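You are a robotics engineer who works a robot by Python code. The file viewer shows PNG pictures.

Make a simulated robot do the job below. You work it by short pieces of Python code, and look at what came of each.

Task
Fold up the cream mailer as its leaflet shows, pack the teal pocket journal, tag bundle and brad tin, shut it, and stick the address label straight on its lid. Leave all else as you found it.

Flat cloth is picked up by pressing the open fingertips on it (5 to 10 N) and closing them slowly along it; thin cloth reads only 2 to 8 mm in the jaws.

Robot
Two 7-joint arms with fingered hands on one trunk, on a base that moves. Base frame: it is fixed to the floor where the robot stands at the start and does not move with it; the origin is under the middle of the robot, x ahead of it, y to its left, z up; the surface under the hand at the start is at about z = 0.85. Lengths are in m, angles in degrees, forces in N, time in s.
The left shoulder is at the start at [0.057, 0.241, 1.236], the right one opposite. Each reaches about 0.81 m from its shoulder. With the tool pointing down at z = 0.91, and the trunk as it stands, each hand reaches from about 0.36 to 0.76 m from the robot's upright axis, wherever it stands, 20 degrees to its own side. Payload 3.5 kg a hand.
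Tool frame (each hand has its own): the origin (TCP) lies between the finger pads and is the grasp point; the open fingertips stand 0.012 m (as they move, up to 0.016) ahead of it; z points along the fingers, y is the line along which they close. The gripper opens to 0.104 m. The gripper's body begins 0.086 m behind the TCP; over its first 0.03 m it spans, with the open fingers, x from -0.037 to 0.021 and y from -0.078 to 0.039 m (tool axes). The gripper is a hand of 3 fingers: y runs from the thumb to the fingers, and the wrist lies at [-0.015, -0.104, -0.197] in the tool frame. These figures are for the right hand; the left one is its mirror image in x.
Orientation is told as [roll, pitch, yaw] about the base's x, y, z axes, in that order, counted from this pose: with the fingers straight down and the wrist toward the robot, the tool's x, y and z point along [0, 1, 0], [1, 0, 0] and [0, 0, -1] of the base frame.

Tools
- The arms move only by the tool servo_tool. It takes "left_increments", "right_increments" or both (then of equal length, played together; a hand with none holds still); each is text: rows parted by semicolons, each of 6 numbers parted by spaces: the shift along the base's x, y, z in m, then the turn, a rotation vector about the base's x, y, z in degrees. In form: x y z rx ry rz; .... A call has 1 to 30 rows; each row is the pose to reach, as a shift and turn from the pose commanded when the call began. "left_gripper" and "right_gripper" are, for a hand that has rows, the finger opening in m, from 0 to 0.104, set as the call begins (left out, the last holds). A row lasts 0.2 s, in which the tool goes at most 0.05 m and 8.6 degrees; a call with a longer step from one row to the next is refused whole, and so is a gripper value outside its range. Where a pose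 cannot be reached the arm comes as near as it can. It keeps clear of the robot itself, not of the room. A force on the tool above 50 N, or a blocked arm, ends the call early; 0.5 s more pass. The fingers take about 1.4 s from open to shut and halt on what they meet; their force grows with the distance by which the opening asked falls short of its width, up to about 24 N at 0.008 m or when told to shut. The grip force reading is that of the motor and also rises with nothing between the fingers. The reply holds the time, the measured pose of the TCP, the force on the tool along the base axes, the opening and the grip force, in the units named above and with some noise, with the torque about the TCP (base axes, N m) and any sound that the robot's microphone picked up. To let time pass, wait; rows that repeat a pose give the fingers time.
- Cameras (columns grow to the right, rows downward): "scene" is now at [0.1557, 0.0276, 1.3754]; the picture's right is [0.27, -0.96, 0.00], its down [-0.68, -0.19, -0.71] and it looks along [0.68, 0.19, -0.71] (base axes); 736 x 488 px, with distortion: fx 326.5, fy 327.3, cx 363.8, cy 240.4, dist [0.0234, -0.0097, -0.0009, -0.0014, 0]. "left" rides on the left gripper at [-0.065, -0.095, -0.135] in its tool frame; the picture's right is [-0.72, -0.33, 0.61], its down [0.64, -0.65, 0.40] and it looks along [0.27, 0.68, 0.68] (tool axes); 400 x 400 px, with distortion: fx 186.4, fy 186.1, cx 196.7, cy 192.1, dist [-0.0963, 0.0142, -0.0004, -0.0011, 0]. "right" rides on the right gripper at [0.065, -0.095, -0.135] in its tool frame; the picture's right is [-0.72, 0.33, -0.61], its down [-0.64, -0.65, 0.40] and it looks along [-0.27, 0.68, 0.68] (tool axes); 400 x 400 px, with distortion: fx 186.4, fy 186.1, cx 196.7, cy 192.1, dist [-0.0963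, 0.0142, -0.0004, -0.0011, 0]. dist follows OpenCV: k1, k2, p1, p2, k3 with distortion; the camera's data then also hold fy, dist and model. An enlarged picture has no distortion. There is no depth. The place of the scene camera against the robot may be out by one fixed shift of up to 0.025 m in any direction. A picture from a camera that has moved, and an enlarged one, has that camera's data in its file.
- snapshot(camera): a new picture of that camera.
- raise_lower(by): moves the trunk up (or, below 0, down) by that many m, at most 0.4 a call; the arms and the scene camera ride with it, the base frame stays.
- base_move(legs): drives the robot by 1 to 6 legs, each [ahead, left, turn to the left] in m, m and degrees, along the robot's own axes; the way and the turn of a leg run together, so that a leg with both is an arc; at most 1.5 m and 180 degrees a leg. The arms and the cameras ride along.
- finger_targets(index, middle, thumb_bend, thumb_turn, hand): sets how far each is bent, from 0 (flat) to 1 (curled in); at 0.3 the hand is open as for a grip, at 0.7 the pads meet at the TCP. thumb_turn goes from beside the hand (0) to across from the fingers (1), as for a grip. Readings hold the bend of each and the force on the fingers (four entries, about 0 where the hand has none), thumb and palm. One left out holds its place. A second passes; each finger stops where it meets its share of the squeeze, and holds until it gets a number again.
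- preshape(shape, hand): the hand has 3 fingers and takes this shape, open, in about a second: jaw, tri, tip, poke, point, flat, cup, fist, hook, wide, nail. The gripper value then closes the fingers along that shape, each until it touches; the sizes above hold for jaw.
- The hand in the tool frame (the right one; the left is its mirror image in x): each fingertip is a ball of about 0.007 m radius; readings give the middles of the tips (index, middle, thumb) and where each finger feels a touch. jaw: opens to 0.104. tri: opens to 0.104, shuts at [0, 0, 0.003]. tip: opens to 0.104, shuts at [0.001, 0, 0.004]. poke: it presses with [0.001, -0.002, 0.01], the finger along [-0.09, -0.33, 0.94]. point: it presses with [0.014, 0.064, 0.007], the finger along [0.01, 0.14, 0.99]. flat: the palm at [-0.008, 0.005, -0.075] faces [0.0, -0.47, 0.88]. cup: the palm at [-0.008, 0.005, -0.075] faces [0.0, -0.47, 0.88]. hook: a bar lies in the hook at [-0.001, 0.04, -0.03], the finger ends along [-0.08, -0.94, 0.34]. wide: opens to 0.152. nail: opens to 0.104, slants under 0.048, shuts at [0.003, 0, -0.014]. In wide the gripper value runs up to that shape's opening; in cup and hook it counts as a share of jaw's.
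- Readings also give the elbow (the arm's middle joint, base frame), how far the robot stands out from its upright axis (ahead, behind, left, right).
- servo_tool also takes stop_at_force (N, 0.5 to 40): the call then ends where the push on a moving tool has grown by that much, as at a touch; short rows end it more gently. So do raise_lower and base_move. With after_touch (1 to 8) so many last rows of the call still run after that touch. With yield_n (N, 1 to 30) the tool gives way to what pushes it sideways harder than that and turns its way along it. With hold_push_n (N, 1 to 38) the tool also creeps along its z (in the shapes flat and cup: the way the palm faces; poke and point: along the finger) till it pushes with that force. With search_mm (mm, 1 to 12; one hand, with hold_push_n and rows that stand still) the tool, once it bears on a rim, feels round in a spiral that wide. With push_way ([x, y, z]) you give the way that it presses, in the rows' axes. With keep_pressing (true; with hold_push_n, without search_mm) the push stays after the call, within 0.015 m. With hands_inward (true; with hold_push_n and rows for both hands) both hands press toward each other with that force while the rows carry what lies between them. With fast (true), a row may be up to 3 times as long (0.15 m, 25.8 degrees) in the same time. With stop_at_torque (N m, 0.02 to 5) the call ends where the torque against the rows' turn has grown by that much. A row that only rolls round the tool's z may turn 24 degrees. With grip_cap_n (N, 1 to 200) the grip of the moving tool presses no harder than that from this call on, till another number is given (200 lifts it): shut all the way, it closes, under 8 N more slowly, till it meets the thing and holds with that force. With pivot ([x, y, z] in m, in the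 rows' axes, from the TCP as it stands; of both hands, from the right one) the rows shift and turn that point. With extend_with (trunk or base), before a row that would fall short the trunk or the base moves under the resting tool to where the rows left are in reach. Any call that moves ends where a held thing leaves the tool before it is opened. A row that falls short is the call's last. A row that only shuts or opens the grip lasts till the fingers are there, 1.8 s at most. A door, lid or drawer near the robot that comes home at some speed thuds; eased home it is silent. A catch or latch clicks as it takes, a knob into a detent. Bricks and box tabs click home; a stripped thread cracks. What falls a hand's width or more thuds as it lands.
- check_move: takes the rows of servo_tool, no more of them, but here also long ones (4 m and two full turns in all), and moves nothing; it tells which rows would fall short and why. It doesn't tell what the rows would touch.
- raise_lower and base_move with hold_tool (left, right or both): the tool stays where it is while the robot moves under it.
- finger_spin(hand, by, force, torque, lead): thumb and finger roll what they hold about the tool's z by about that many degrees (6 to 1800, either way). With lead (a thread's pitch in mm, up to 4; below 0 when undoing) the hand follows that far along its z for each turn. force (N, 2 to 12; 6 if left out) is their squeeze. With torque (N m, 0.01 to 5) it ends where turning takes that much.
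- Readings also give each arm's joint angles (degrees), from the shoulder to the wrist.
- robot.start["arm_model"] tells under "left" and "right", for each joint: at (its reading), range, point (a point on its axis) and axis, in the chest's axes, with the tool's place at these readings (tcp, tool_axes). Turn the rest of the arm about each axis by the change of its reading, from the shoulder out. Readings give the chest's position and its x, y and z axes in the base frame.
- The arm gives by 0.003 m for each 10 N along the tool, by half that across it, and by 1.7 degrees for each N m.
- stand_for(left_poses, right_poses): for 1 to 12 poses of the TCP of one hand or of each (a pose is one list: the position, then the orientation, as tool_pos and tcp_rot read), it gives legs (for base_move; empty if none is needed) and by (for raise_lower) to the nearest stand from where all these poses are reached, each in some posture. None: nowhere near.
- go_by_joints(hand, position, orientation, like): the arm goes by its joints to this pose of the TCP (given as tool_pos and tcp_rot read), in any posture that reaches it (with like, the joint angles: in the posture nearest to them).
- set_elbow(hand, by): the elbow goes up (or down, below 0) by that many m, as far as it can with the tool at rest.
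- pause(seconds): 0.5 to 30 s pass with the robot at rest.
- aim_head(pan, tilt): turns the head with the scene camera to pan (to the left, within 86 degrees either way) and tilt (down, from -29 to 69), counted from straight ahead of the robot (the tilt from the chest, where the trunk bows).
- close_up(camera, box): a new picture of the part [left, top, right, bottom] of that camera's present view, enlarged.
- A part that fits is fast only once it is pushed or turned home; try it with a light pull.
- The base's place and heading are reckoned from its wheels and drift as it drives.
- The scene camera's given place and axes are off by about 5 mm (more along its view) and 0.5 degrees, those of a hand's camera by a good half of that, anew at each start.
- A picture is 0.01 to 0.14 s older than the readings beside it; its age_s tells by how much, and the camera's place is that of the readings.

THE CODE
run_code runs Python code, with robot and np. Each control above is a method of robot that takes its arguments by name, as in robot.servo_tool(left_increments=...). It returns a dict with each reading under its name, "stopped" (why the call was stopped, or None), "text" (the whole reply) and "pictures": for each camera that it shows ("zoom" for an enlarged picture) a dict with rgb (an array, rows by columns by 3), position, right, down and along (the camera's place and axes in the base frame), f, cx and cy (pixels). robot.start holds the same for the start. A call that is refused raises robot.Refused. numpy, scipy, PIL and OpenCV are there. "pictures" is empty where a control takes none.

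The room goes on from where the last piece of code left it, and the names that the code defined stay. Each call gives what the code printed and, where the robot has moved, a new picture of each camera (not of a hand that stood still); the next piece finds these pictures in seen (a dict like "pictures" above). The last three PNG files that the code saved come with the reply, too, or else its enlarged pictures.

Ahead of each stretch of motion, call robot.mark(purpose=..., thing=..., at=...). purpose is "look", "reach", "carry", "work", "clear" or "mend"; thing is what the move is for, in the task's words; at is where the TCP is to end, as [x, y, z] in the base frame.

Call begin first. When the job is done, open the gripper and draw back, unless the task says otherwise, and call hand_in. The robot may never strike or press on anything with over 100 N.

Request:
begin()

```text
The code runs in /workdir/runs/start0.
t: 0.0
left_tool_pos: [0.4358, 0.3563, 1.0668]
left_tcp_rot: [0.0, -0.1, 0.1]
left_wrist_force: [0.9, 0.1, -0.1]
left_ft_torque: [0.0, 0.04, 0.0]
left_width: 0.1036
left_grasp_force: 0.0
left_shape: jaw
left_bend: [0.3, 0.3, 0.3, 0.97]
left_finger forces: [0.0, 0.0, 0.1, 0.0, 0.1, 0.0]
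left_fingertips: [[-0.0058, 0.0574, 0.0026], [0.0114, 0.0591, 0.0041], [-0.0002, -0.059, 0.0021]]
left_joint angles: [28.3, 55.9, 1.9, 128.1, 55.1, -99.1, 30.2]
left_elbow: [0.1468, 0.4908, 1.0888]
right_tool_pos: [0.4637, -0.0902, 1.0674]
right_tcp_rot: [0.0, 0.0, 0.0]
right_wrist_force: [0.8, -0.8, 0.2]
right_ft_torque: [0.01, 0.02, -0.01]
right_width: 0.1037
right_grasp_force: 0.2
right_shape: jaw
right_bend: [0.3, 0.3, 0.3, 0.97]
right_finger forces: [0.0, 0.0, 0.0, 0.0, 0.0, 0.1]
right_fingertips: [[0.0059, 0.0578, 0.0026], [-0.0112, 0.0588, 0.0036], [0.0001, -0.0585, 0.0023]]
right_joint angles: [66.6, 22.4, -51.8, 121.9, 35.9, -115.2, 64.6]
right_elbow: [0.3161, -0.3333, 1.1087]
trunk travel left (down, up): [-0.332, 0.422]
robot x, y, heading: [-0.0006, -0.0013, -0.1]
stands out: [0.54, 0.24, 0.568, 0.404]
chest position: [0.0362, 0.0008, 1.2377]
chest axes: [[0.9947, 0.0, -0.1032], [0.0, 1.0, 0.0], [0.1032, 0.0, 0.9947]]
head pan, tilt: [15.8, 44.9]
at 0 s; pictures: scene, right, left
```

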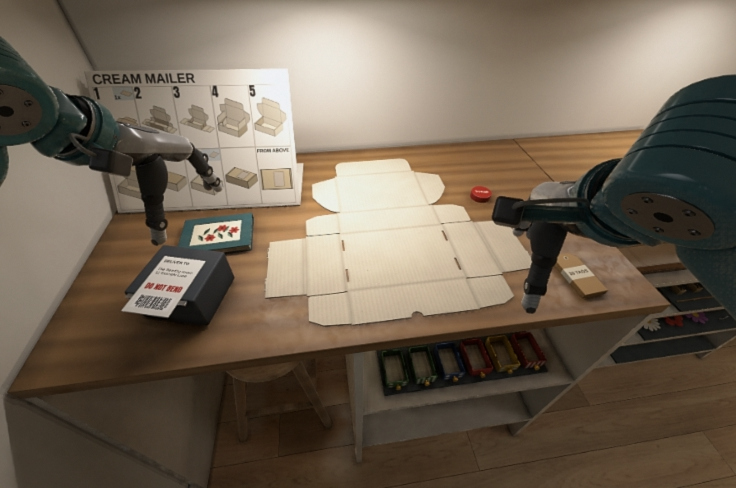

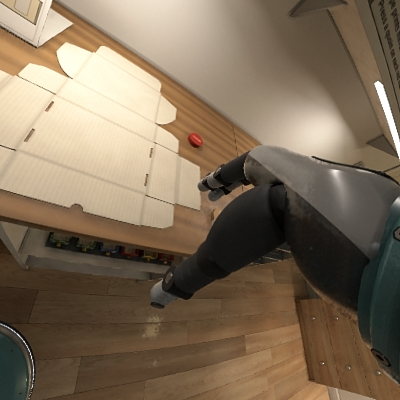

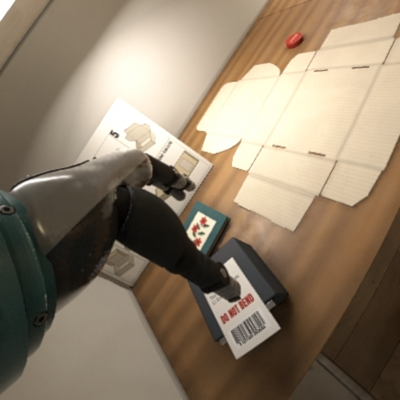

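```python
from PIL import Image
def save(p,name):
    Image.fromarray(np.asarray(p['rgb']).astype('uint8')).save(name)
r=robot.close_up(camera='scene',box=[80,60,310,220]); save(r['pictures']['zoom'],'a.png'); print(r['pictures']['zoom']['rgb'].shape)
r=robot.close_up(camera='scene',box=[250,140,560,340]); save(r['pictures']['zoom'],'b.png')
r=robot.close_up(camera='scene',box=[100,200,280,340]); save(r['pictures']['zoom'],'c.png')
print({k:v for k,v in r['pictures']['zoom'].items() if k!='rgb'})
print(robot.start.keys())
print(robot.start['arm_model'])
print({k:v for k,v in robot.start['pictures']['scene'].items() if k!='rgb'})
```

```text
(486, 736, 3)
{'position': array([0.1557, 0.0276, 1.3754]), 'right': array([ 0.2718, -0.9623,  0.    ]), 'down': array([-0.6789, -0.1918, -0.7087]), 'along': array([ 0.6821,  0.1927, -0.7055]), 'f': 1141.1, 'cx': 968.2, 'cy': 140.1, 'age_s': 0.031}
dict_keys(['stopped', 'text', 't', 'left_tool_pos', 'left_tcp_rot', 'left_wrist_force', 'left_ft_torque', 'left_width', 'left_grasp_force', 'left_shape', 'left_bend', 'left_finger forces', 'left_fingertips', 'left_joint angles', 'left_elbow', 'right_tool_pos', 'right_tcp_rot', 'right_wrist_force', 'right_ft_torque', 'right_width', 'right_grasp_force', 'right_shape', 'right_bend', 'right_finger forces', 'right_fingertips', 'right_joint angles', 'right_elbow', 'trunk travel left (down, up)', 'robot x, y, heading', 'stands out', 'chest position', 'chest axes', 'head pan, tilt', 'pictures', 'arm_model'])
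{'left': {'at': [28.32, 55.92, 1.93, 128.12, 55.06, -99.08, 30.18], 'range': [[-66.0, 170.0], [-23.0, 147.0], [-147.0, 147.0], [2.0, 144.0], [-164.0, 164.0], [-115.0, 115.0], [-172.0, 172.0]], 'point': [[0.02, 0.1735, 0.0], [0.02, 0.2405, 0.0], [0.0441, 0.3155, -0.0446], [0.1251, 0.4909, -0.1345], [0.1926, 0.4657, -0.0747], [0.2906, 0.3717, 0.0572], [0.328, 0.3717, 0.0169]], 'axis': [[0.0, -1.0, 0.0], [0.8803, 0.0, 0.4744], [-0.2658, -0.8282, 0.4933], [0.4223, -0.56, -0.7128], [-0.5176, 0.4965, -0.6968], [-0.3682, -0.8644, -0.3424], [-0.6809, 0.0, 0.7324]], 'slides': [False, False, False, False, False, False, False], 'tcp': [0.4148, 0.3566, -0.1282], 'tool_axes': [[0.0, 1.0, 0.0], [0.9947, 0.0, 0.1031], [0.1031, 0.0, -0.9947]]}, 'right': {'at': [66.55, 22.37, -51.82, 121.86, 35.91, -115.15, 64.65], 'range': [[-66.0, 170.0], [-23.0, 147.0], [-147.0, 147.0], [2.0, 144.0], [-164.0, 164.0], [-115.0, 115.0], [-172.0, 172.0]], 'point': [[0.02, -0.1735, 0.0], [0.02, -0.2405, 0.0], [0.0968, -0.275, -0.0333], [0.2908, -0.3344, -0.0981], [0.3189, -0.2598, -0.0491], [0.3178, -0.1049, 0.0597], [0.3553, -0.1049, 0.0195]], 'axis': [[0.0, -1.0, 0.0], [-0.3979, 0.0, -0.9174], [0.8484, -0.3806, -0.3679], [0.0969, -0.5717, 0.8147], [-0.0058, 0.8183, 0.5748], [0.6622, -0.4276, 0.6153], [0.6807, 0.0, -0.7326]], 'slides': [False, False, False, False, False, False, False], 'tcp': [0.442, -0.0898, -0.1257], 'tool_axes': [[-0.0005, 1.0, -0.0004], [0.9947, 0.0006, 0.1027], [0.1027, -0.0004, -0.9947]]}}
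{'position': array([0.1557, 0.0276, 1.3754]), 'right': array([ 0.2718, -0.9623,  0.    ]), 'down': array([-0.6789, -0.1918, -0.7087]), 'along': array([ 0.6821,  0.1927, -0.7055]), 'f': 326.5, 'cx': 363.8, 'cy': 240.4, 'fy': 327.3, 'dist': array([ 0.0234, -0.0097, -0.0009, -0.0014,  0.    ]), 'model': 'radial', 'age_s': 0.031}
at 0 s; pictures: a.png, b.png, c.png
```

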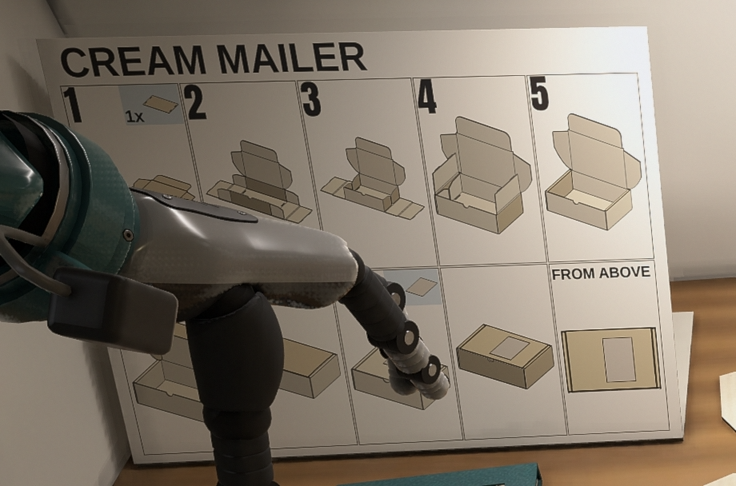

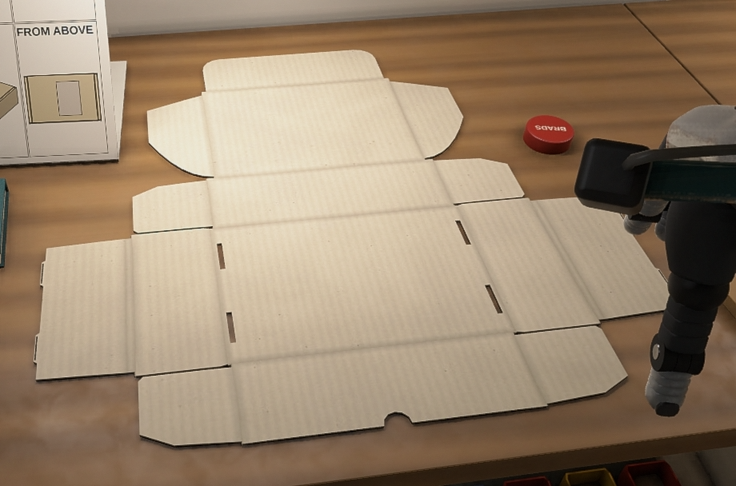

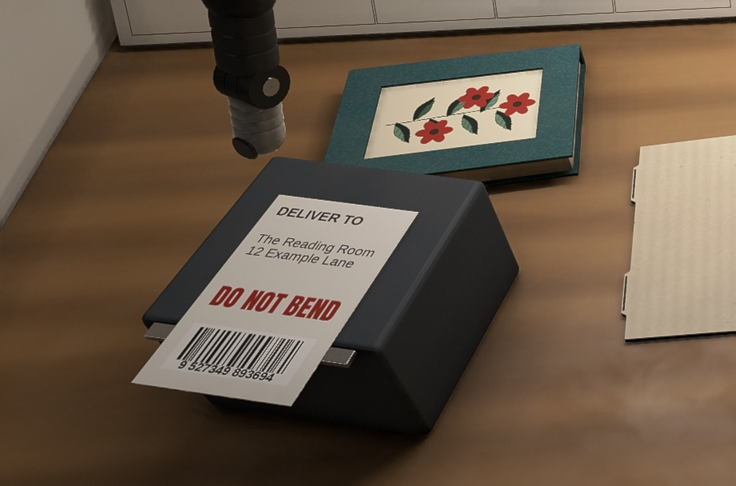

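```python
def cu(cam,box,name):
    r=robot.close_up(camera=cam,box=box); p=r['pictures']['zoom']; save(p,name); return p
cu('scene',[130,90,220,150],'a.png')
cu('scene',[205,85,300,150],'b.png')
cu('scene',[205,140,300,205],'c.png')
```

```text
at 0 s; pictures: a.png, b.png, c.png
```

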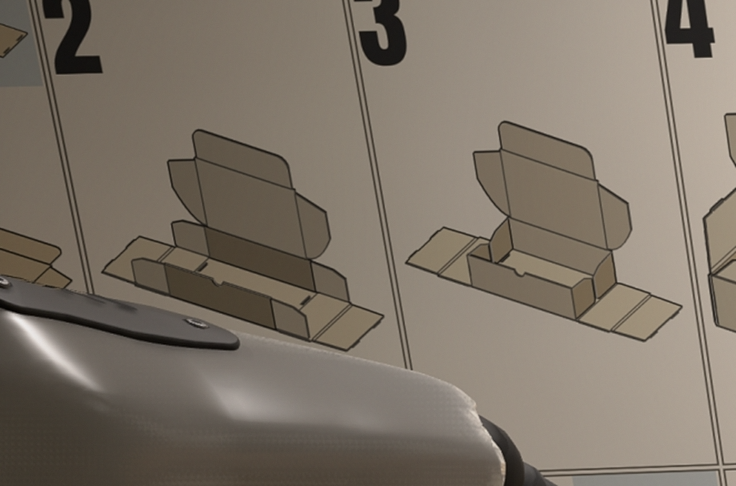

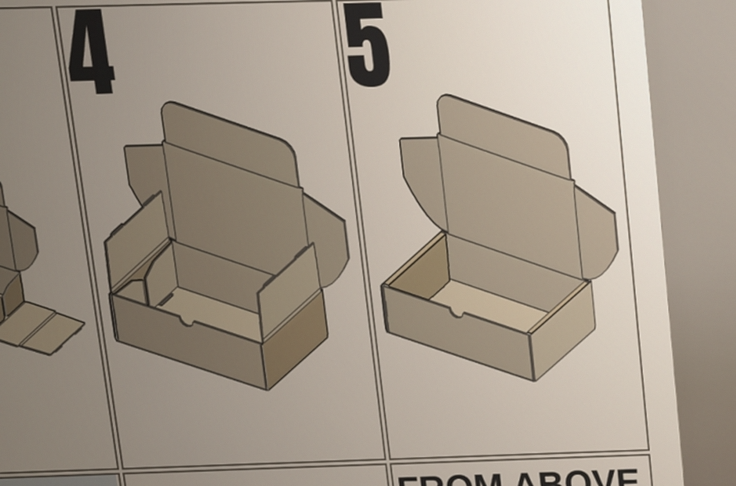

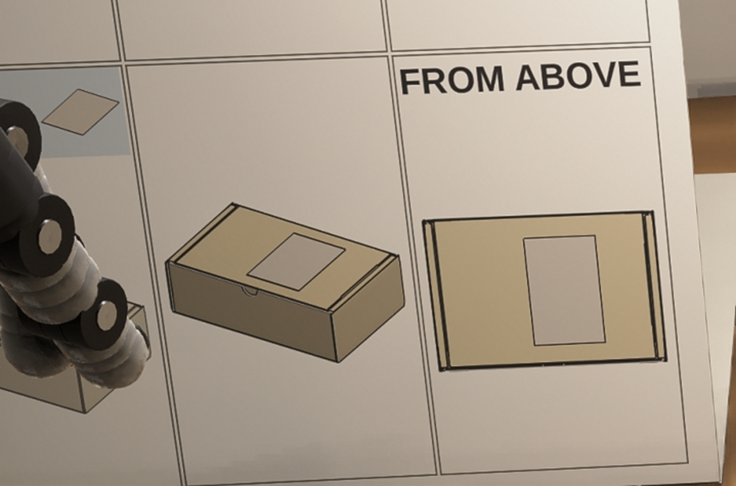

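```python
cu('left',[70,90,220,300],'a.png')
cu('right',[0,30,220,240],'b.png')
cu('left',[190,0,400,240],'c.png')
```

```text
at 0 s; pictures: a.png, b.png, c.png
```

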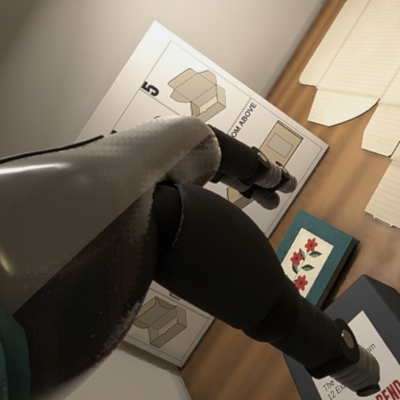

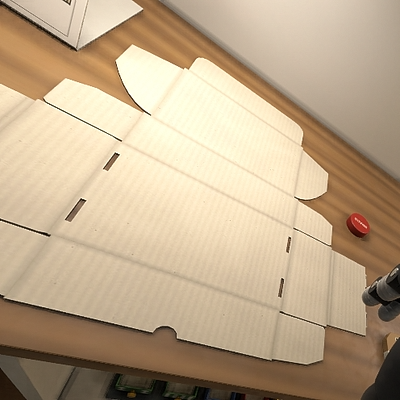

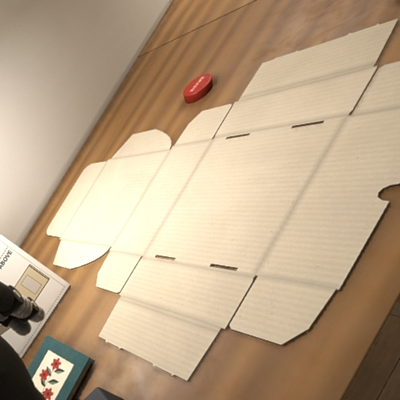

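```python
import cv2
def K_of(p):
    return np.array([[p['f'],0,p['cx']],[0,p.get('fy',p['f']),p['cy']],[0,0,1.0]])
def D_of(p):
    return np.array(p.get('dist',np.zeros(5)),float)
def R_of(p):
    R=np.array([p['right'],p['down'],p['along']],float)
    u,s,vt=np.linalg.svd(R); return u@vt
def proj(p,P):
    P=np.atleast_2d(np.array(P,float))
    c=(P-np.array(p['position']))@R_of(p).T
    x=c[:,0]/c[:,2]; y=c[:,1]/c[:,2]
    k1,k2,p1,p2,k3=D_of(p); r2=x*x+y*y
    rad=1+k1*r2+k2*r2*r2+k3*r2**3
    xd=x*rad+2*p1*x*y+p2*(r2+2*x*x); yd=y*rad+p1*(r2+2*y*y)+2*p2*x*y
    K=K_of(p)
    out=np.stack([K[0,0]*xd+K[0,2],K[1,1]*yd+K[1,2]],1)
    out[c[:,2]<=0.005]=-1e4
    return out
def ray(p,uv):
    n=cv2.undistortPointsIter(np.array(uv,float).reshape(1,1,2),K_of(p),D_of(p),None,None,(3,50,1e-9)).ravel()
    d=R_of(p).T@np.array([n[0],n[1],1.0]); return np.array(p['position'],float),d/np.linalg.norm(d)
def onz(p,uv,z):
    o,d=ray(p,uv); return o+d*(z-o[2])/d[2]
def onplane(p,uv,p0,n):
    o,d=ray(p,uv); n=np.array(n,float); return o+d*((np.array(p0)-o)@n)/(d@n)
def tri(*obs):
    A=np.zeros((3,3));b=np.zeros(3);rs=[]
    for p,uv in obs:
        o,d=ray(p,uv); M=np.eye(3)-np.outer(d,d); A+=M; b+=M@o; rs.append((o,M))
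    X=np.linalg.solve(A,b); return X,[float(np.linalg.norm(M@(X-o))) for o,M in rs]
def topdown(p,z,xr,yr,res=0.001,grid=0.05):
    xs=np.arange(xr[1],xr[0],-res); ys=np.arange(yr[1],yr[0],-res)
    X,Y=np.meshgrid(xs,ys,indexing='ij')
    uv=proj(p,np.stack([X.ravel(),Y.ravel(),np.full(X.size,z)],1)).astype('float32')
    im=cv2.remap(np.asarray(p['rgb']).astype('uint8'),uv[:,0].reshape(X.shape),uv[:,1].reshape(X.shape),cv2.INTER_CUBIC)
    im=im.copy()
    if grid:
        for x in np.arange(np.ceil(xr[0]/grid)*grid,xr[1],grid):
            r=int(round((xr[1]-x)/res)); cv2.line(im,(0,r),(12,r),(0,255,255),1); cv2.putText(im,'%.2f'%x,(14,r+4),0,0.4,(0,255,255),1)
        for y in np.arange(np.ceil(yr[0]/grid)*grid,yr[1],grid):
            c=int(round((yr[1]-y)/res)); cv2.line(im,(c,0),(c,12),(0,255,255),1); cv2.putText(im,'%.2f'%y,(c-14,24),0,0.4,(0,255,255),1)
    return im
S0=robot.start['pictures']
for n,f in zip(['scene','left','right'],'abc'):
    Image.fromarray(topdown(S0[n],0.85,(0.35,1.1),(-0.35,0.7))).save(f+'.png')
```

```text
at 0 s; pictures: a.png, b.png, c.png
```

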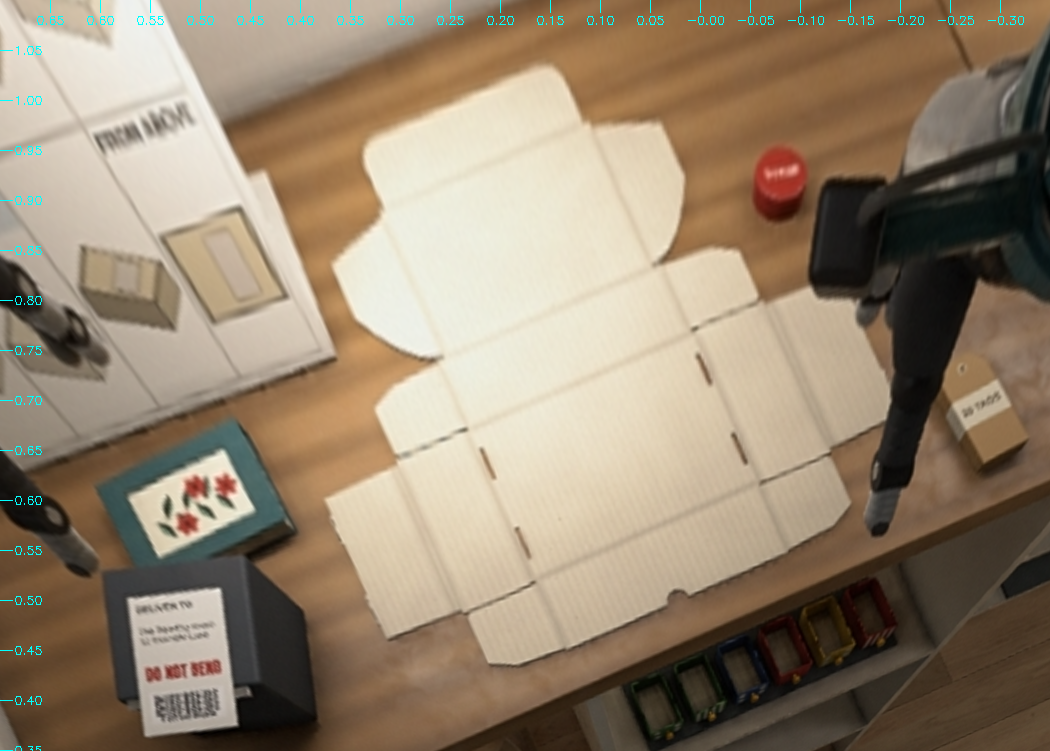

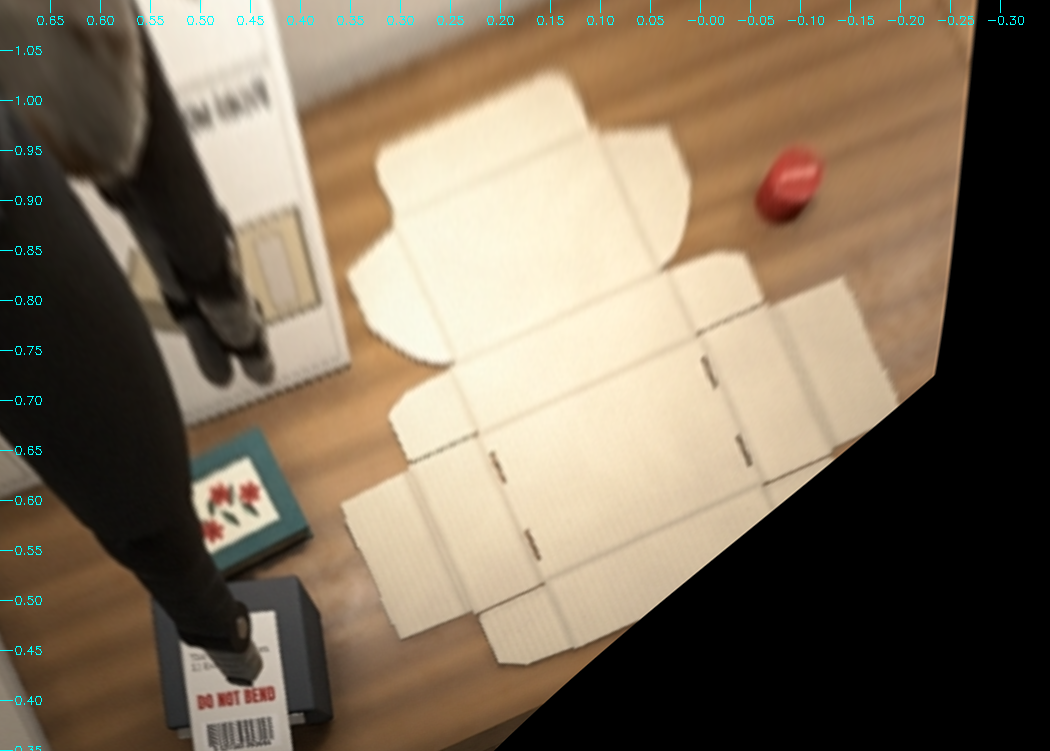

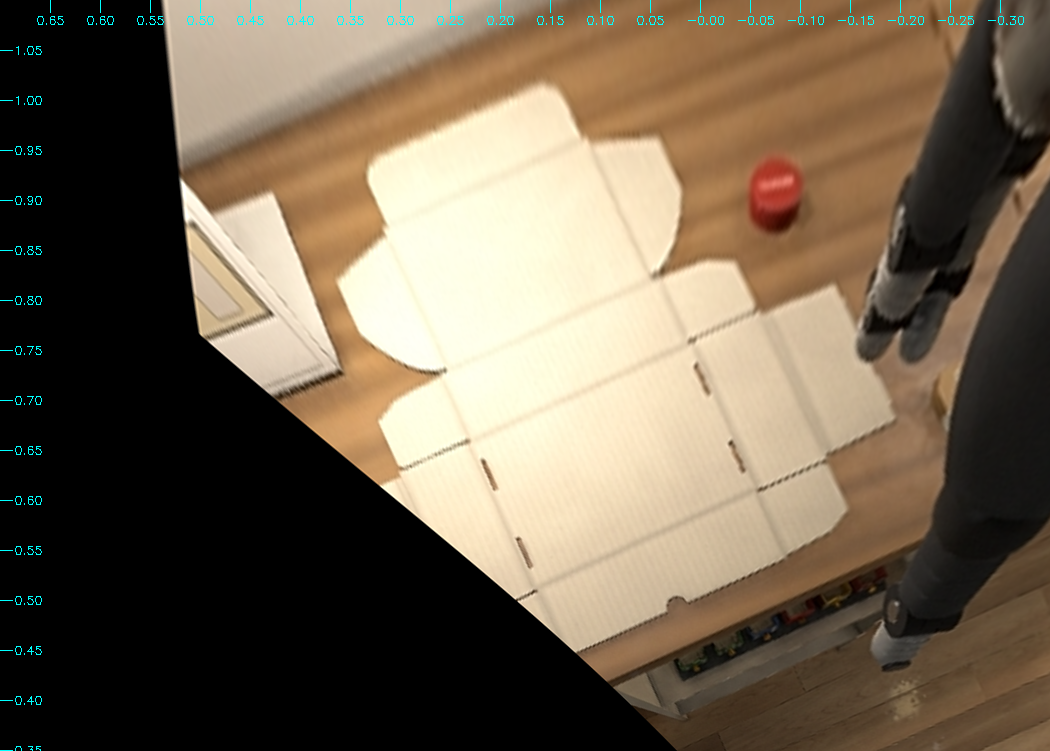

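```python
za=cu('scene',[255,225,375,335],'a.png')
zb=cu('scene',[400,255,530,335],'b.png')
zc=cu('scene',[300,150,460,240],'c.png')
```

```text
at 0 s; pictures: a.png, b.png, c.png
```

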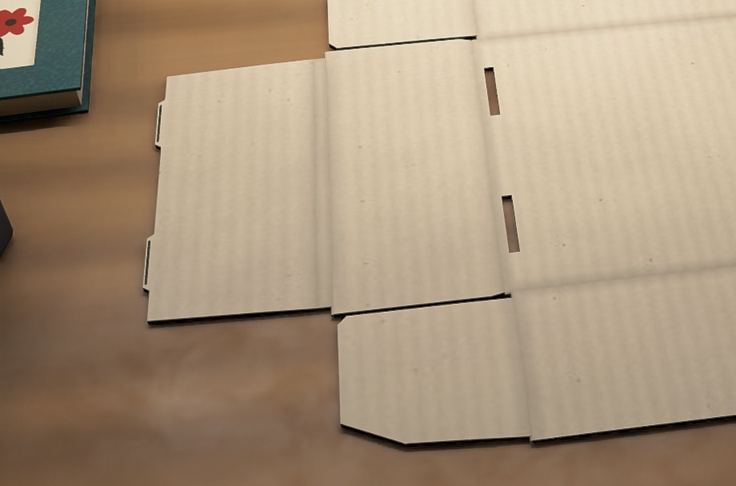

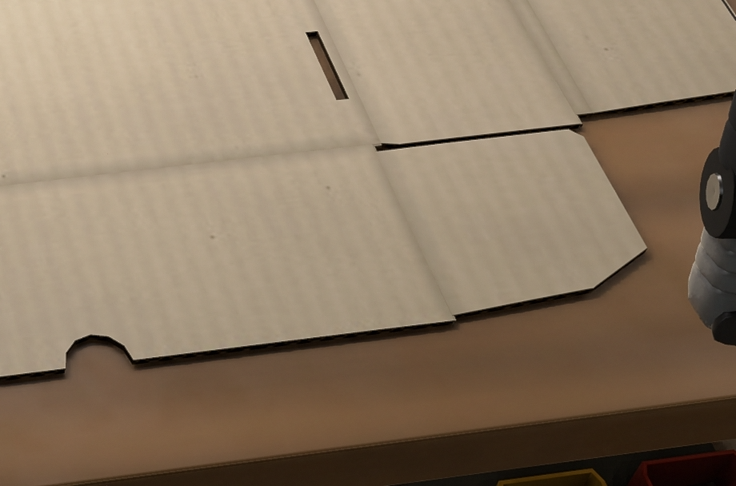

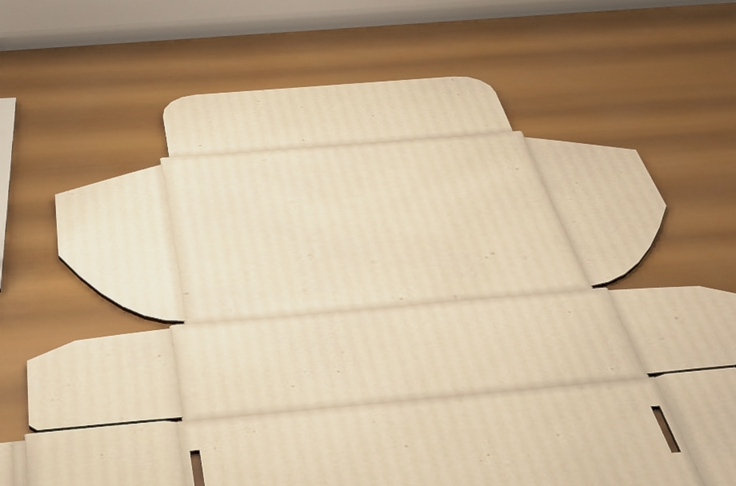

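```python
zd=cu('right',[0,150,110,260],'a.png')
ze=cu('right',[110,140,220,250],'b.png')
zf=cu('left',[225,130,335,240],'c.png')
```

```text
at 0 s; pictures: a.png, b.png, c.png
```

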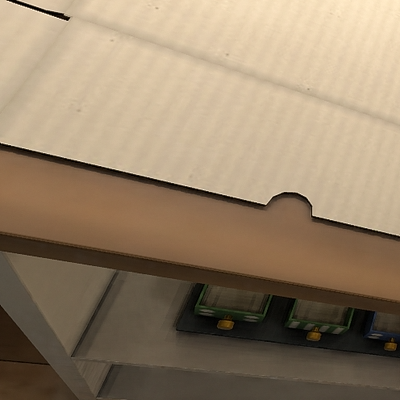

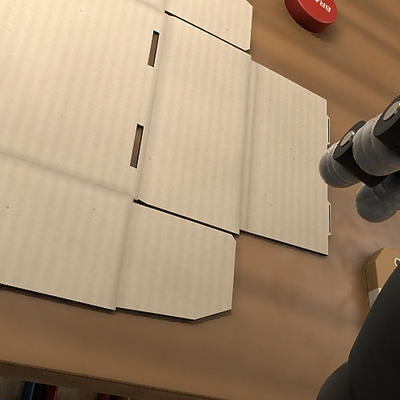

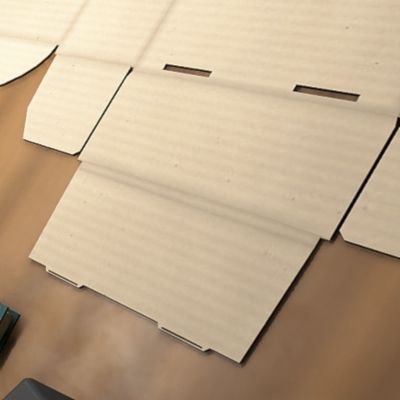

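```python
np.set_printoptions(precision=4,suppress=True,linewidth=150)
T={
'L inner front':[(za,(148,320)),(zf,(240,362))],
'L inner back':[(za,(167,76)),(zf,(29,257))],
'L side front':[(za,(332,313)),(zf,(331,239))],
'L side back':[(za,(325,52)),(zf,(78,160))],
'L slot back':[(za,(491.7,91)),(zf,(187.5,70.3))],
'L slot front':[(za,(510.2,223.5)),(zf,(326.5,93))],
'notch L':[(zb,(65,369)),(zd,(265,204))],
'notch R':[(zb,(134,359)),(zd,(312,215))],
'front R':[(zb,(455,320)),(ze,(115,307))],
'ear R1':[(zb,(594,288)),(ze,(194,318))],
'ear R2':[(zb,(646,249)),(ze,(231,309))],
'ear R3':[(zb,(583,134)),(ze,(236,241))],
'R side front':[(zb,(581,124)),(ze,(240,234))],
'R slot front':[(zb,(327,64.7)),(ze,(136.5,145.7))],
}
for k,v in T.items():
    X,e=tri(*v); print(k,X,np.round(e,4))
zg=cu('right',[20,30,130,140],'a.png')
zh=cu('left',[190,50,300,160],'b.png')
zi=cu('left',[290,0,400,110],'c.png')
```

```text
L inner front [0.4504 0.2994 0.8723] [0.0018 0.0018]
L inner back [0.5725 0.3536 0.8813] [0.001 0.001]
L side front [0.4766 0.2289 0.8675] [0.0007 0.0007]
L side back [0.6168 0.2922 0.8709] [0.0019 0.0019]
L slot back [0.6193 0.2058 0.8652] [0.0015 0.0015]
L slot front [0.5455 0.1724 0.8631] [0.0005 0.0005]
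notch L [0.4836 0.031  0.8665] [0.001 0.001]
notch R [0.4917 0.0108 0.8687] [0.0009 0.0009]
front R [ 0.5357 -0.0848  0.8672] [0.0007 0.0007]
ear R1 [ 0.5587 -0.1268  0.8692] [0.0013 0.0013]
ear R2 [ 0.578  -0.1435  0.8707] [0.0009 0.0009]
ear R3 [ 0.6055 -0.1188  0.8896] [0.0008 0.0008]
R side front [ 0.6196 -0.1216  0.8792] [0.0006 0.0006]
R slot front [ 0.6156 -0.036   0.8867] [0.001 0.001]
at 0 s; pictures: a.png, b.png, c.png
```

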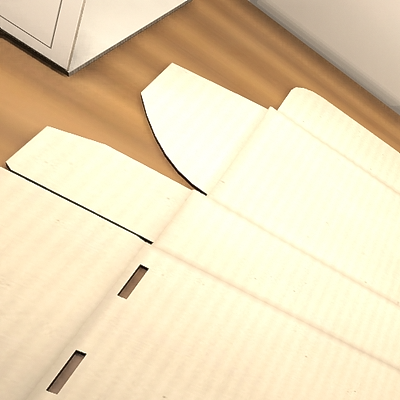

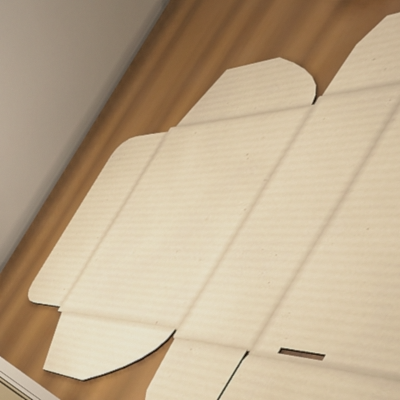

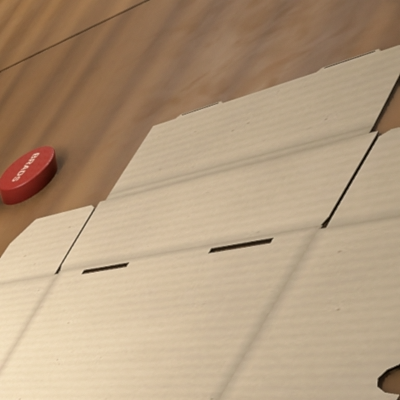

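```python
from scipy.optimize import least_squares
from scipy.spatial.transform import Rotation as Rot
T['L slot back']+= [(zh,(302,353.5)),(zg,(133,282))]
T['L slot front']+= [(zg,(66,371))]
T['R slot front']+= [(zi,(240.5,245))]
T['R slot back']=[(zi,(105,268)),(ze,(153.5,49)),(zc,(666,429))]
T['R side front']+=[(zi,(378,132))]
T['R inner back']=[(zi,(153,126)),(ze,(326,99))]
T['L dust 1']=[(zh,(43,372)),(zg,(172,63)),(zc,(55,195))]
T['L dust 2']=[(zh,(84,379)),(zg,(140,93)),(zc,(58,255))]
T['lid TL']=[(zh,(58,310)),(zg,(270,107)),(zc,(161,158))]
T['lid TR']=[(zh,(169,127)),(zc,(522,131))]
T['R dust 1']=[(zh,(226,69)),(zc,(636,150))]
T['R dust 2']=[(zh,(279,57)),(zc,(666,206))]
T['BL ear']=[(zg,(47,126)),(zc,(27,360))]
camname={id(z):n for n,zs in {'scene':[za,zb,zc],'right':[zd,ze,zg],'left':[zf,zh,zi]}.items() for z in zs}
def adj(p,d):
    q=dict(p); q['position']=np.array(p['position'])+d[:3]
    R=Rot.from_rotvec(d[3:]).as_matrix()
    for k in ['right','down','along']: q[k]=R@np.array(p[k])
    return q
keys=list(T); X0=np.array([tri(*T[k])[0] for k in keys])
def res(x):
    d={'scene':x[0:6],'left':x[6:12],'right':x[12:18]}
    X=x[18:].reshape(-1,3); r=[]
    for k,P in zip(keys,X):
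        for p,uv in T[k]:
            r+=list((proj(adj(p,d[camname[id(p)]]),P)[0]-uv)/1.0)
    r+=list(x[0:3]/0.013)+list(x[3:6]/np.radians(0.4))
    for o in (6,12): r+=list(x[o:o+3]/0.003)+list(x[o+3:o+6]/np.radians(0.3))
    return np.array(r)
s=least_squares(res,np.r_[np.zeros(18),X0.ravel()],loss='soft_l1')
print(s.x[:18].reshape(3,6)); print(np.round(res(s.x),1))
for k,P in zip(keys,s.x[18:].reshape(-1,3)): print(k,P)
```

```text
[[ 0.005   0.0043 -0.0126 -0.0106 -0.0018  0.0013]
 [-0.0023  0.0002  0.0033 -0.      0.0041 -0.0015]
 [ 0.0018 -0.0004 -0.0021  0.0014 -0.0025 -0.0008]]
[ 0.3 -0.3  0.1  0.5  0.1 -0.1  0.1  0.1  0.1 -0.1  0.   0.1 -0.1  0.2 -0.2 -0.3  0.  -0.   0.2 -0.1 -0.1  0.2  0.1 -0.1 -0.3 -0.3  0.  -0.1 -0.
  0.4 -0.1 -0.1  0.1  0.2  0.1  0.1 -0.1 -0.3 -0.4 -0.1  0.6  0.6 -0.4 -0.   0.7  0.4  0.3 -0.  -0.6 -0.3  0.3  0.  -0.5 -0.4  0.3  0.1 -1.3  0.
 -0.4 -0.5  0.   0.2  0.2 -0.4  0.  -0.  -0.  -0.   0.2 -0.5  0.   0.4 -0.1 -0.1 -0.1  0.1 -0.4 -2.4 -0.1  0.7 -0.7  0.1 -0.6  0.  -0.1 -0.3  0.6
  0.4  0.3  0.   0.6 -0.3 -0.3  0.2  0.7  0.5  0.  -0.5  0.3  0.2  0.  -0.2  0.1  0.1  0.  -0.1  0.  -0.1  0.   0.1  0.4  0.3 -1.  -1.5 -0.3  0.2
 -0.8  0.1  1.1 -0.   0.8 -0.3  0.6 -0.1 -0.7  0.3 -0.5 -0.2]
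L inner front [0.4541 0.2991 0.8576]
L inner back [0.5857 0.3583 0.8584]
L side front [0.4782 0.2264 0.8586]
L side back [0.6247 0.2922 0.8564]
L slot back [0.6213 0.2034 0.8578]
L slot front [0.5456 0.1697 0.858 ]
notch L [0.4882 0.0313 0.8573]
notch R [0.4973 0.011  0.8581]
front R [ 0.5449 -0.0869  0.8522]
ear R1 [ 0.5683 -0.1298  0.8548]
ear R2 [ 0.588  -0.1465  0.8564]
ear R3 [ 0.6258 -0.1246  0.8644]
R side front [ 0.638  -0.1266  0.8561]
R slot front [ 0.6393 -0.0379  0.8576]
R slot back [ 0.7154 -0.0041  0.8572]
R inner back [ 0.807  -0.1327  0.8581]
L dust 1 [0.8111 0.3532 0.8568]
L dust 2 [0.7562 0.328  0.8596]
lid TL [0.8618 0.3066 0.8582]
lid TR [0.9573 0.1075 0.8553]
R dust 1 [0.9537 0.0382 0.8571]
R dust 2 [0.9012 0.015  0.8571]
BL ear [0.6726 0.3111 0.8589]
at 0 s; pictures: none, as the robot has not moved
```

```python
DS=s.x[0:6].copy(); DL=s.x[6:12].copy(); DR=s.x[12:18].copy()
class Fr:
    def __init__(s,o,a): s.o=np.array(o,float); s.a=a; s.R=Rot.from_euler('z',a,degrees=True).as_matrix()
    def w(s,p): return s.o+np.array(p,float)@s.R.T
    def l(s,P): return (np.array(P,float)-s.o)@s.R
B=Fr([0.6304,0.0828,0],24.0)
def topF(p,F,z,ur,vr,res=0.0006,grid=0.02):
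    xs=np.arange(ur[1],ur[0],-res); ys=np.arange(vr[1],vr[0],-res)
    X,Y=np.meshgrid(xs,ys,indexing='ij')
    uv=proj(p,F.w(np.stack([X.ravel(),Y.ravel(),np.full(X.size,z)],1))).astype('float32')
    im=cv2.remap(np.asarray(p['rgb']).astype('uint8'),uv[:,0].reshape(X.shape),uv[:,1].reshape(X.shape),cv2.INTER_CUBIC).copy()
    for x in np.arange(np.ceil(ur[0]/grid)*grid,ur[1],grid):
        r=int(round((ur[1]-x)/res)); cv2.line(im,(0,r),(12,r),(0,255,255),1); cv2.putText(im,'%d'%round(x*1000),(14,r+4),0,0.35,(0,255,255),1)
    for y in np.arange(np.ceil(vr[0]/grid)*grid,vr[1],grid):
        c=int(round((vr[1]-y)/res)); cv2.line(im,(c,0),(c,12),(0,255,255),1); cv2.putText(im,'%d'%round(y*1000),(c-12,24),0,0.33,(0,255,255),1)
    return im
zz=cu('scene',[255,145,545,335],'c.png')
Image.fromarray(topF(adj(zz,DS),B,0.8575,(-0.22,0.40),(-0.32,0.32))).save('a.png')
for k,P in zip(keys,s.x[18:].reshape(-1,3)): print(k,B.l(P))
def m(p,uv,z=0.8575): return B.l(onz(adj(p,DS),uv,z))
for n,p,uv in [('frontL',za,(531,439)),('earL1',za,(405,442)),('earL2',za,(341,424)),('earL3',za,(338,324)),('earL4',za,(346,316)),('base FL',za,(511,294)),('base BL',za,(476,37)),('slot',za,(484,68)),('slot',za,(494,67)),('slot',za,(499,114)),('slot',za,(490,115)),('tab',za,(155,148)),('tab',za,(158,103)),('inner0',za,(165,100)),('spine',za,(310,60)),('spine',za,(316,309)),('frontR',zb,(455,320)),('baseFR',zb,(377,148)),('earR',zb,(583,134)),('earR',zb,(646,249)),('tuck',zc,(164,112)),('tuck',zc,(190,96)),('tuck',zc,(462,76)),('tuck',zc,(169,156)),('tuck',zc,(513,131)),('lidBL',zc,(184,322)),('lidBR',zc,(593,287)),('backTL',zc,(170,326)),('backTR',zc,(608,289)),('BLear',zc,(75,341)),('BLear',zc,(27,360)),('BLear',zc,(29,425)),('baseBL',zc,(182,419)),('baseBR',zc,(648,376))]:
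    print(n,m(p,uv))
print('table edge',m(zb,(80,485),0.855),m(zb,(735,395),0.855),'wall',m(zc,(0,52),0.855),m(zc,(735,3),0.855))
print('robot in B',B.l([0,0,0]))
```

```text
L inner front [-0.0731  0.2694  0.8576]
L inner back [0.0713 0.2699 0.8584]
L side front [-0.0807  0.1931  0.8586]
L side back [0.08   0.1936 0.8564]
L slot back [0.0408 0.1139 0.8578]
L slot front [-0.0421  0.1138  0.858 ]
notch L [-0.1508  0.0108  0.8573]
notch R [-0.1508 -0.0114  0.8581]
front R [-0.1472 -0.1203  0.8522]
ear R1 [-0.1432 -0.169   0.8548]
ear R2 [-0.132  -0.1922  0.8564]
ear R3 [-0.0886 -0.1876  0.8644]
R side front [-0.0782 -0.1944  0.8561]
R slot front [-0.041  -0.1139  0.8576]
R slot back [ 0.0423 -0.1139  0.8572]
R inner back [ 0.0737 -0.2687  0.8581]
L dust 1 [0.275  0.1736 0.8568]
L dust 2 [0.2147 0.1728 0.8596]
lid TL [0.3025 0.1103 0.8582]
lid TR [ 0.3087 -0.1104  0.8553]
R dust 1 [ 0.2772 -0.1722  0.8571]
R dust 2 [ 0.2199 -0.1721  0.8571]
BL ear [0.1314 0.1914 0.8589]
frontL [-0.1507  0.1171  0.8575]
earL1 [-0.1453  0.1662  0.8575]
earL2 [-0.1338  0.1908  0.8575]
earL3 [-0.0858  0.1908  0.8575]
earL4 [-0.0822  0.1874  0.8575]
base FL [-0.0802  0.1175  0.8575]
base BL [0.0799 0.118  0.8575]
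slot [0.0573 0.1161 0.8575]
slot [0.0574 0.1111 0.8575]
slot [0.0253 0.1119 0.8575]
slot [0.0253 0.1162 0.8575]
tab [0.0248 0.2728 0.8575]
tab [0.0541 0.2733 0.8575]
inner0 [0.0557 0.2701 0.8575]
spine [0.0742 0.2009 0.8575]
spine [-0.0769  0.1998  0.8575]
frontR [-0.1504 -0.1176  0.8575]
baseFR [-0.0799 -0.1181  0.8575]
earR [-0.0836 -0.1921  0.8575]
earR [-0.1326 -0.1914  0.8575]
tuck [0.353  0.1043 0.8575]
tuck [0.3691 0.0868 0.8575]
tuck [ 0.3711 -0.0868  0.8575]
tuck [0.3051 0.1052 0.8575]
tuck [ 0.3056 -0.1037  0.8575]
lidBL [0.1525 0.1102 0.8575]
lidBR [ 0.1532 -0.1095  0.8575]
backTL [0.1502 0.1177 0.8575]
backTR [ 0.1505 -0.117   0.8575]
BLear [0.1446 0.1669 0.8575]
BLear [0.1331 0.1915 0.8575]
BLear [0.0853 0.1914 0.8575]
baseBL [0.0799 0.1178 0.8575]
baseBR [ 0.0805 -0.117   0.8575]
table edge [-0.189   0.0154  0.855 ] [-0.1869 -0.1951  0.855 ] wall [0.4413 0.2037 0.855 ] [ 0.4446 -0.2951  0.855 ]
robot in B [-0.6096  0.1808  0.    ]
at 0 s; pictures: c.png, a.png
```

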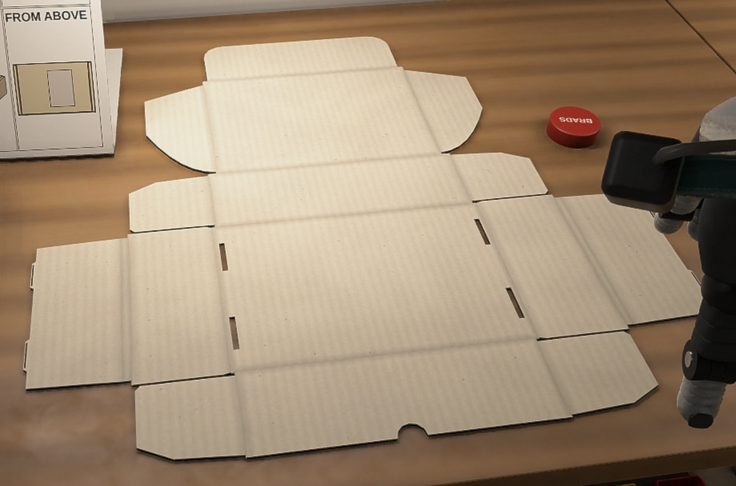

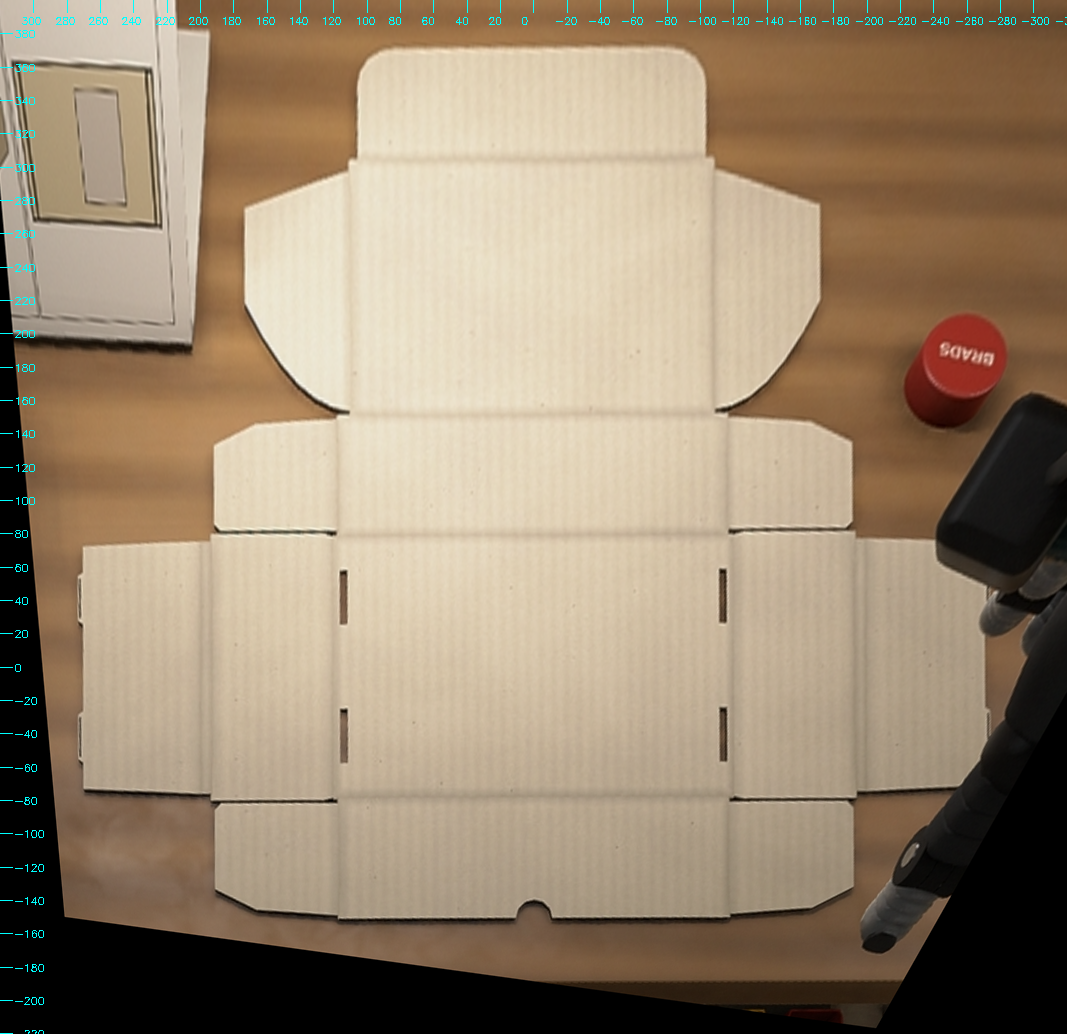

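```python
sc=adj(S0['scene'],DS)
for n,uv,z in [('wall L1',(5,395),.855),('wall L2',(112,220),.855),('leaflet R',(301,205),.857),('leaflet L',(117,212),.857),('tin',(481,191),.872),('tags',(581,272),.87),('journal',(217,232),.875),('shelf foot',(358,462),0),('shelf foot2',(513,433),0),('stool',(243,438),0),('stool',(330,425),0)]:
    print(n,B.l(onz(sc,uv,z)))
for z in (0.15,0.25,0.35): print('base',z,[onz(S0['right'],uv,z) for uv in [(0,323),(25,345),(34,385)]])
AM=robot.start['arm_model']
def fk(hand,q,chest):
    a=AM[hand]; R=np.eye(3); t=np.zeros(3); pts=[]; axs=[]
    for i in range(7):
        p=R@np.array(a['point'][i])+t; ax=R@np.array(a['axis'][i]); ax/=np.linalg.norm(ax)
        pts.append(p); axs.append(ax)
        Ri=Rot.from_rotvec(ax*np.radians(q[i]-a['at'][i])).as_matrix()
        R=Ri@R; t=Ri@(t-p)+p
    tcp=R@np.array(a['tcp'])+t; Rt=R@np.array(a['tool_axes']).T
    cp,cR=chest
    return cp+cR@tcp, cR@Rt, np.array(pts)@cR.T+cp, np.array(axs)@cR.T
def chest_of(r): return np.array(r['chest position']), np.array(r['chest axes']).T
R0=np.array([[0,1,0],[1,0,0],[0,0,-1.0]]).T
def Rtool(rpy): return Rot.from_euler('xyz',rpy,degrees=True).as_matrix()@R0
def rpy_of(R): return Rot.from_matrix(R@R0.T).as_euler('xyz',degrees=True)
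def ik(hand,P,R,q0,chest,w=0.002):
    rg=np.array(AM[hand]['range']); mid=rg.mean(1); half=(rg[:,1]-rg[:,0])/2
    q0=np.clip(q0,rg[:,0]+.5,rg[:,1]-.5)
    def f(q):
        p,Rq,_,_=fk(hand,q,chest)
        return np.r_[(p-P)*10,Rot.from_matrix(Rq@R.T).as_rotvec()*2,w*(q-q0)/60,0.01*((q-mid)/half)**5]
    s=least_squares(f,q0,bounds=(rg[:,0],rg[:,1]),max_nfev=60)
    e=f(s.x); return s.x,np.linalg.norm(e[:3])/10,np.degrees(np.linalg.norm(e[3:6])/2)
ch=chest_of(robot.start)
print(fk('right',robot.start['right_joint angles'],ch)[:3])
for dz in (0,0.1):
  c=(ch[0]+[0,0,dz],ch[1])
  for (u,v,z,yaw) in [(-0.14,-0.03,.86,0),(-0.07,-0.03,.93,0),(0.115,-0.18,.86,90),(0.03,-0.115,.92,90),(0,-0.26,.86,90),(0,-0.12,1.0,90),(0,-0.09,.88,90),(0,-0.05,.86,60),(0.15,-0.15,.86,0),(0.1,-0.05,1.1,30)]:
    q,e,ea=ik('right',np.array([0.52+u,v,z]),Rtool([0,0,yaw]),np.array([30,50,0,120,55,-90,30.]),c)
    print(dz,(u,v,z,yaw),np.round(q),round(e,4),round(ea,1),fk('right',q,c)[2][3])
```

```text
wall L1 [-0.1947  0.6312  0.855 ]
wall L2 [0.1935 0.6285 0.855 ]
leaflet R [0.1925 0.2024 0.857 ]
leaflet L [0.2193 0.6262 0.857 ]
tin [ 0.1714 -0.2477  0.872 ]
tags [-0.104  -0.3395  0.87  ]
journal [0.0997 0.3784 0.875 ]
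shelf foot [-0.1833  0.1115  0.    ]
shelf foot2 [-0.1736 -0.4706  0.    ]
stool [-0.0504  0.517   0.    ]
stool [-0.0532  0.2008 -0.    ]
base 0.15 [array([0.2175, 0.0254, 0.15  ]), array([ 0.1929, -0.0967,  0.15  ]), array([ 0.1048, -0.2111,  0.15  ])]
base 0.25 [array([0.2318, 0.0206, 0.25  ]), array([ 0.2096, -0.0899,  0.25  ]), array([ 0.1298, -0.1935,  0.25  ])]
base 0.35 [array([0.2462, 0.0158, 0.35  ]), array([ 0.2263, -0.0831,  0.35  ]), array([ 0.1549, -0.1758,  0.35  ])]
(array([ 0.463 , -0.0894,  1.0675]), array([[-0.0006,  1.    ,  0.0007],
       [ 1.    ,  0.0007, -0.0014],
       [-0.0014,  0.0007, -1.    ]]), array([[ 0.0561, -0.1727,  1.2356],
       [ 0.0561, -0.2397,  1.2356],
       [ 0.1291, -0.2742,  1.1947],
       [ 0.3154, -0.3338,  1.1104],
       [ 0.3484, -0.2592,  1.1563],
       [ 0.3583, -0.1043,  1.2646],
       [ 0.3915, -0.1043,  1.2208]]))
0 (-0.14, -0.03, 0.86, 0) [ 13.   4. -47. 119. -19. -95.  42.] 0.0 0.0 [ 0.1128 -0.2391  0.938 ]
0 (-0.07, -0.03, 0.93, 0) [ 68.  21. -82. 114.  28. -96.  85.] 0.0 0.0 [ 0.3151 -0.3222  1.1018]
0 (0.115, -0.18, 0.86, 90) [ 77.   9. -75.  11. 113. -71. -99.] 0.0179 5.5 [ 0.345  -0.2605  1.1469]
0 (0.03, -0.115, 0.92, 90) [ 64.  22. -51.  64.  85. -79. -62.] 0.0 0.0 [ 0.3103 -0.334   1.1005]
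0 (0, -0.26, 0.86, 90) [ 54.  36. -43.  62.  89. -82. -81.] 0.0 0.0 [ 0.2587 -0.4022  1.0797]
0 (0, -0.12, 1.0, 90) [ 70.  31. -54.  80.  92. -82. -49.] 0.0 0.0 [ 0.3075 -0.374   1.1329]
0 (0, -0.09, 0.88, 90) [ 57.  22. -50.  71.  79. -76. -59.] 0.0 0.0 [ 0.2907 -0.3305  1.0669]
0 (0, -0.05, 0.86, 60) [ 46.  19. -47.  84.  53. -66. -20.] 0.0 0.0 [ 0.2606 -0.3178  1.0262]
0 (0.15, -0.15, 0.86, 0) [ 58.  10. -44.  53.  21. -59.  31.] 0.0 0.0 [ 0.3071 -0.2719  1.0691]
0 (0.1, -0.05, 1.1, 30) [ 85.  15. -58.  73.  57. -79.  19.] 0.0 0.0 [ 0.3507 -0.2963  1.1932]
0.1 (-0.14, -0.03, 0.86, 0) [ 14.  11. -55. 104. -18. -78.  57.] 0.0 0.0 [ 0.116  -0.2745  1.0407]
0.1 (-0.07, -0.03, 0.93, 0) [ 38.  15. -64. 103.   2. -87.  64.] 0.0 0.0 [ 0.2237 -0.2942  1.0892]
0.1 (0.115, -0.18, 0.86, 90) [  67.    8.  -65.   11.  104.  -60. -105.] 0.037 10.5 [ 0.3273 -0.2566  1.2016]
0.1 (0.03, -0.115, 0.92, 90) [ 60.  17. -54.  47.  86. -70. -77.] 0.0 0.0 [ 0.3044 -0.3038  1.1744]
0.1 (0, -0.26, 0.86, 90) [  50.   23.  -32.   37.   77.  -79. -100.] 0.0 0.0 [ 0.2718 -0.3428  1.1495]
0.1 (0, -0.12, 1.0, 90) [ 57.  26. -48.  74.  82. -78. -59.] 0.0 0.0 [ 0.2872 -0.3524  1.1753]
0.1 (0, -0.09, 0.88, 90) [ 52.  15. -51.  52.  79. -67. -74.] 0.0 0.0 [ 0.2831 -0.2967  1.1433]
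0.1 (0, -0.05, 0.86, 60) [ 44.  16. -55.  67.  57. -49. -30.] 0.0 0.0 [ 0.2537 -0.3012  1.1144]
0.1 (0.15, -0.15, 0.86, 0) [ 63.  -4. -39.  12.  18. -31.  22.] 0.0019 0.3 [ 0.3193 -0.2016  1.1905]
0.1 (0.1, -0.05, 1.1, 30) [ 69.  13. -51.  74.  45. -74.  15.] 0.0 0.0 [ 0.3312 -0.2876  1.2181]
at 0 s; pictures: none, as the robot has not moved
```

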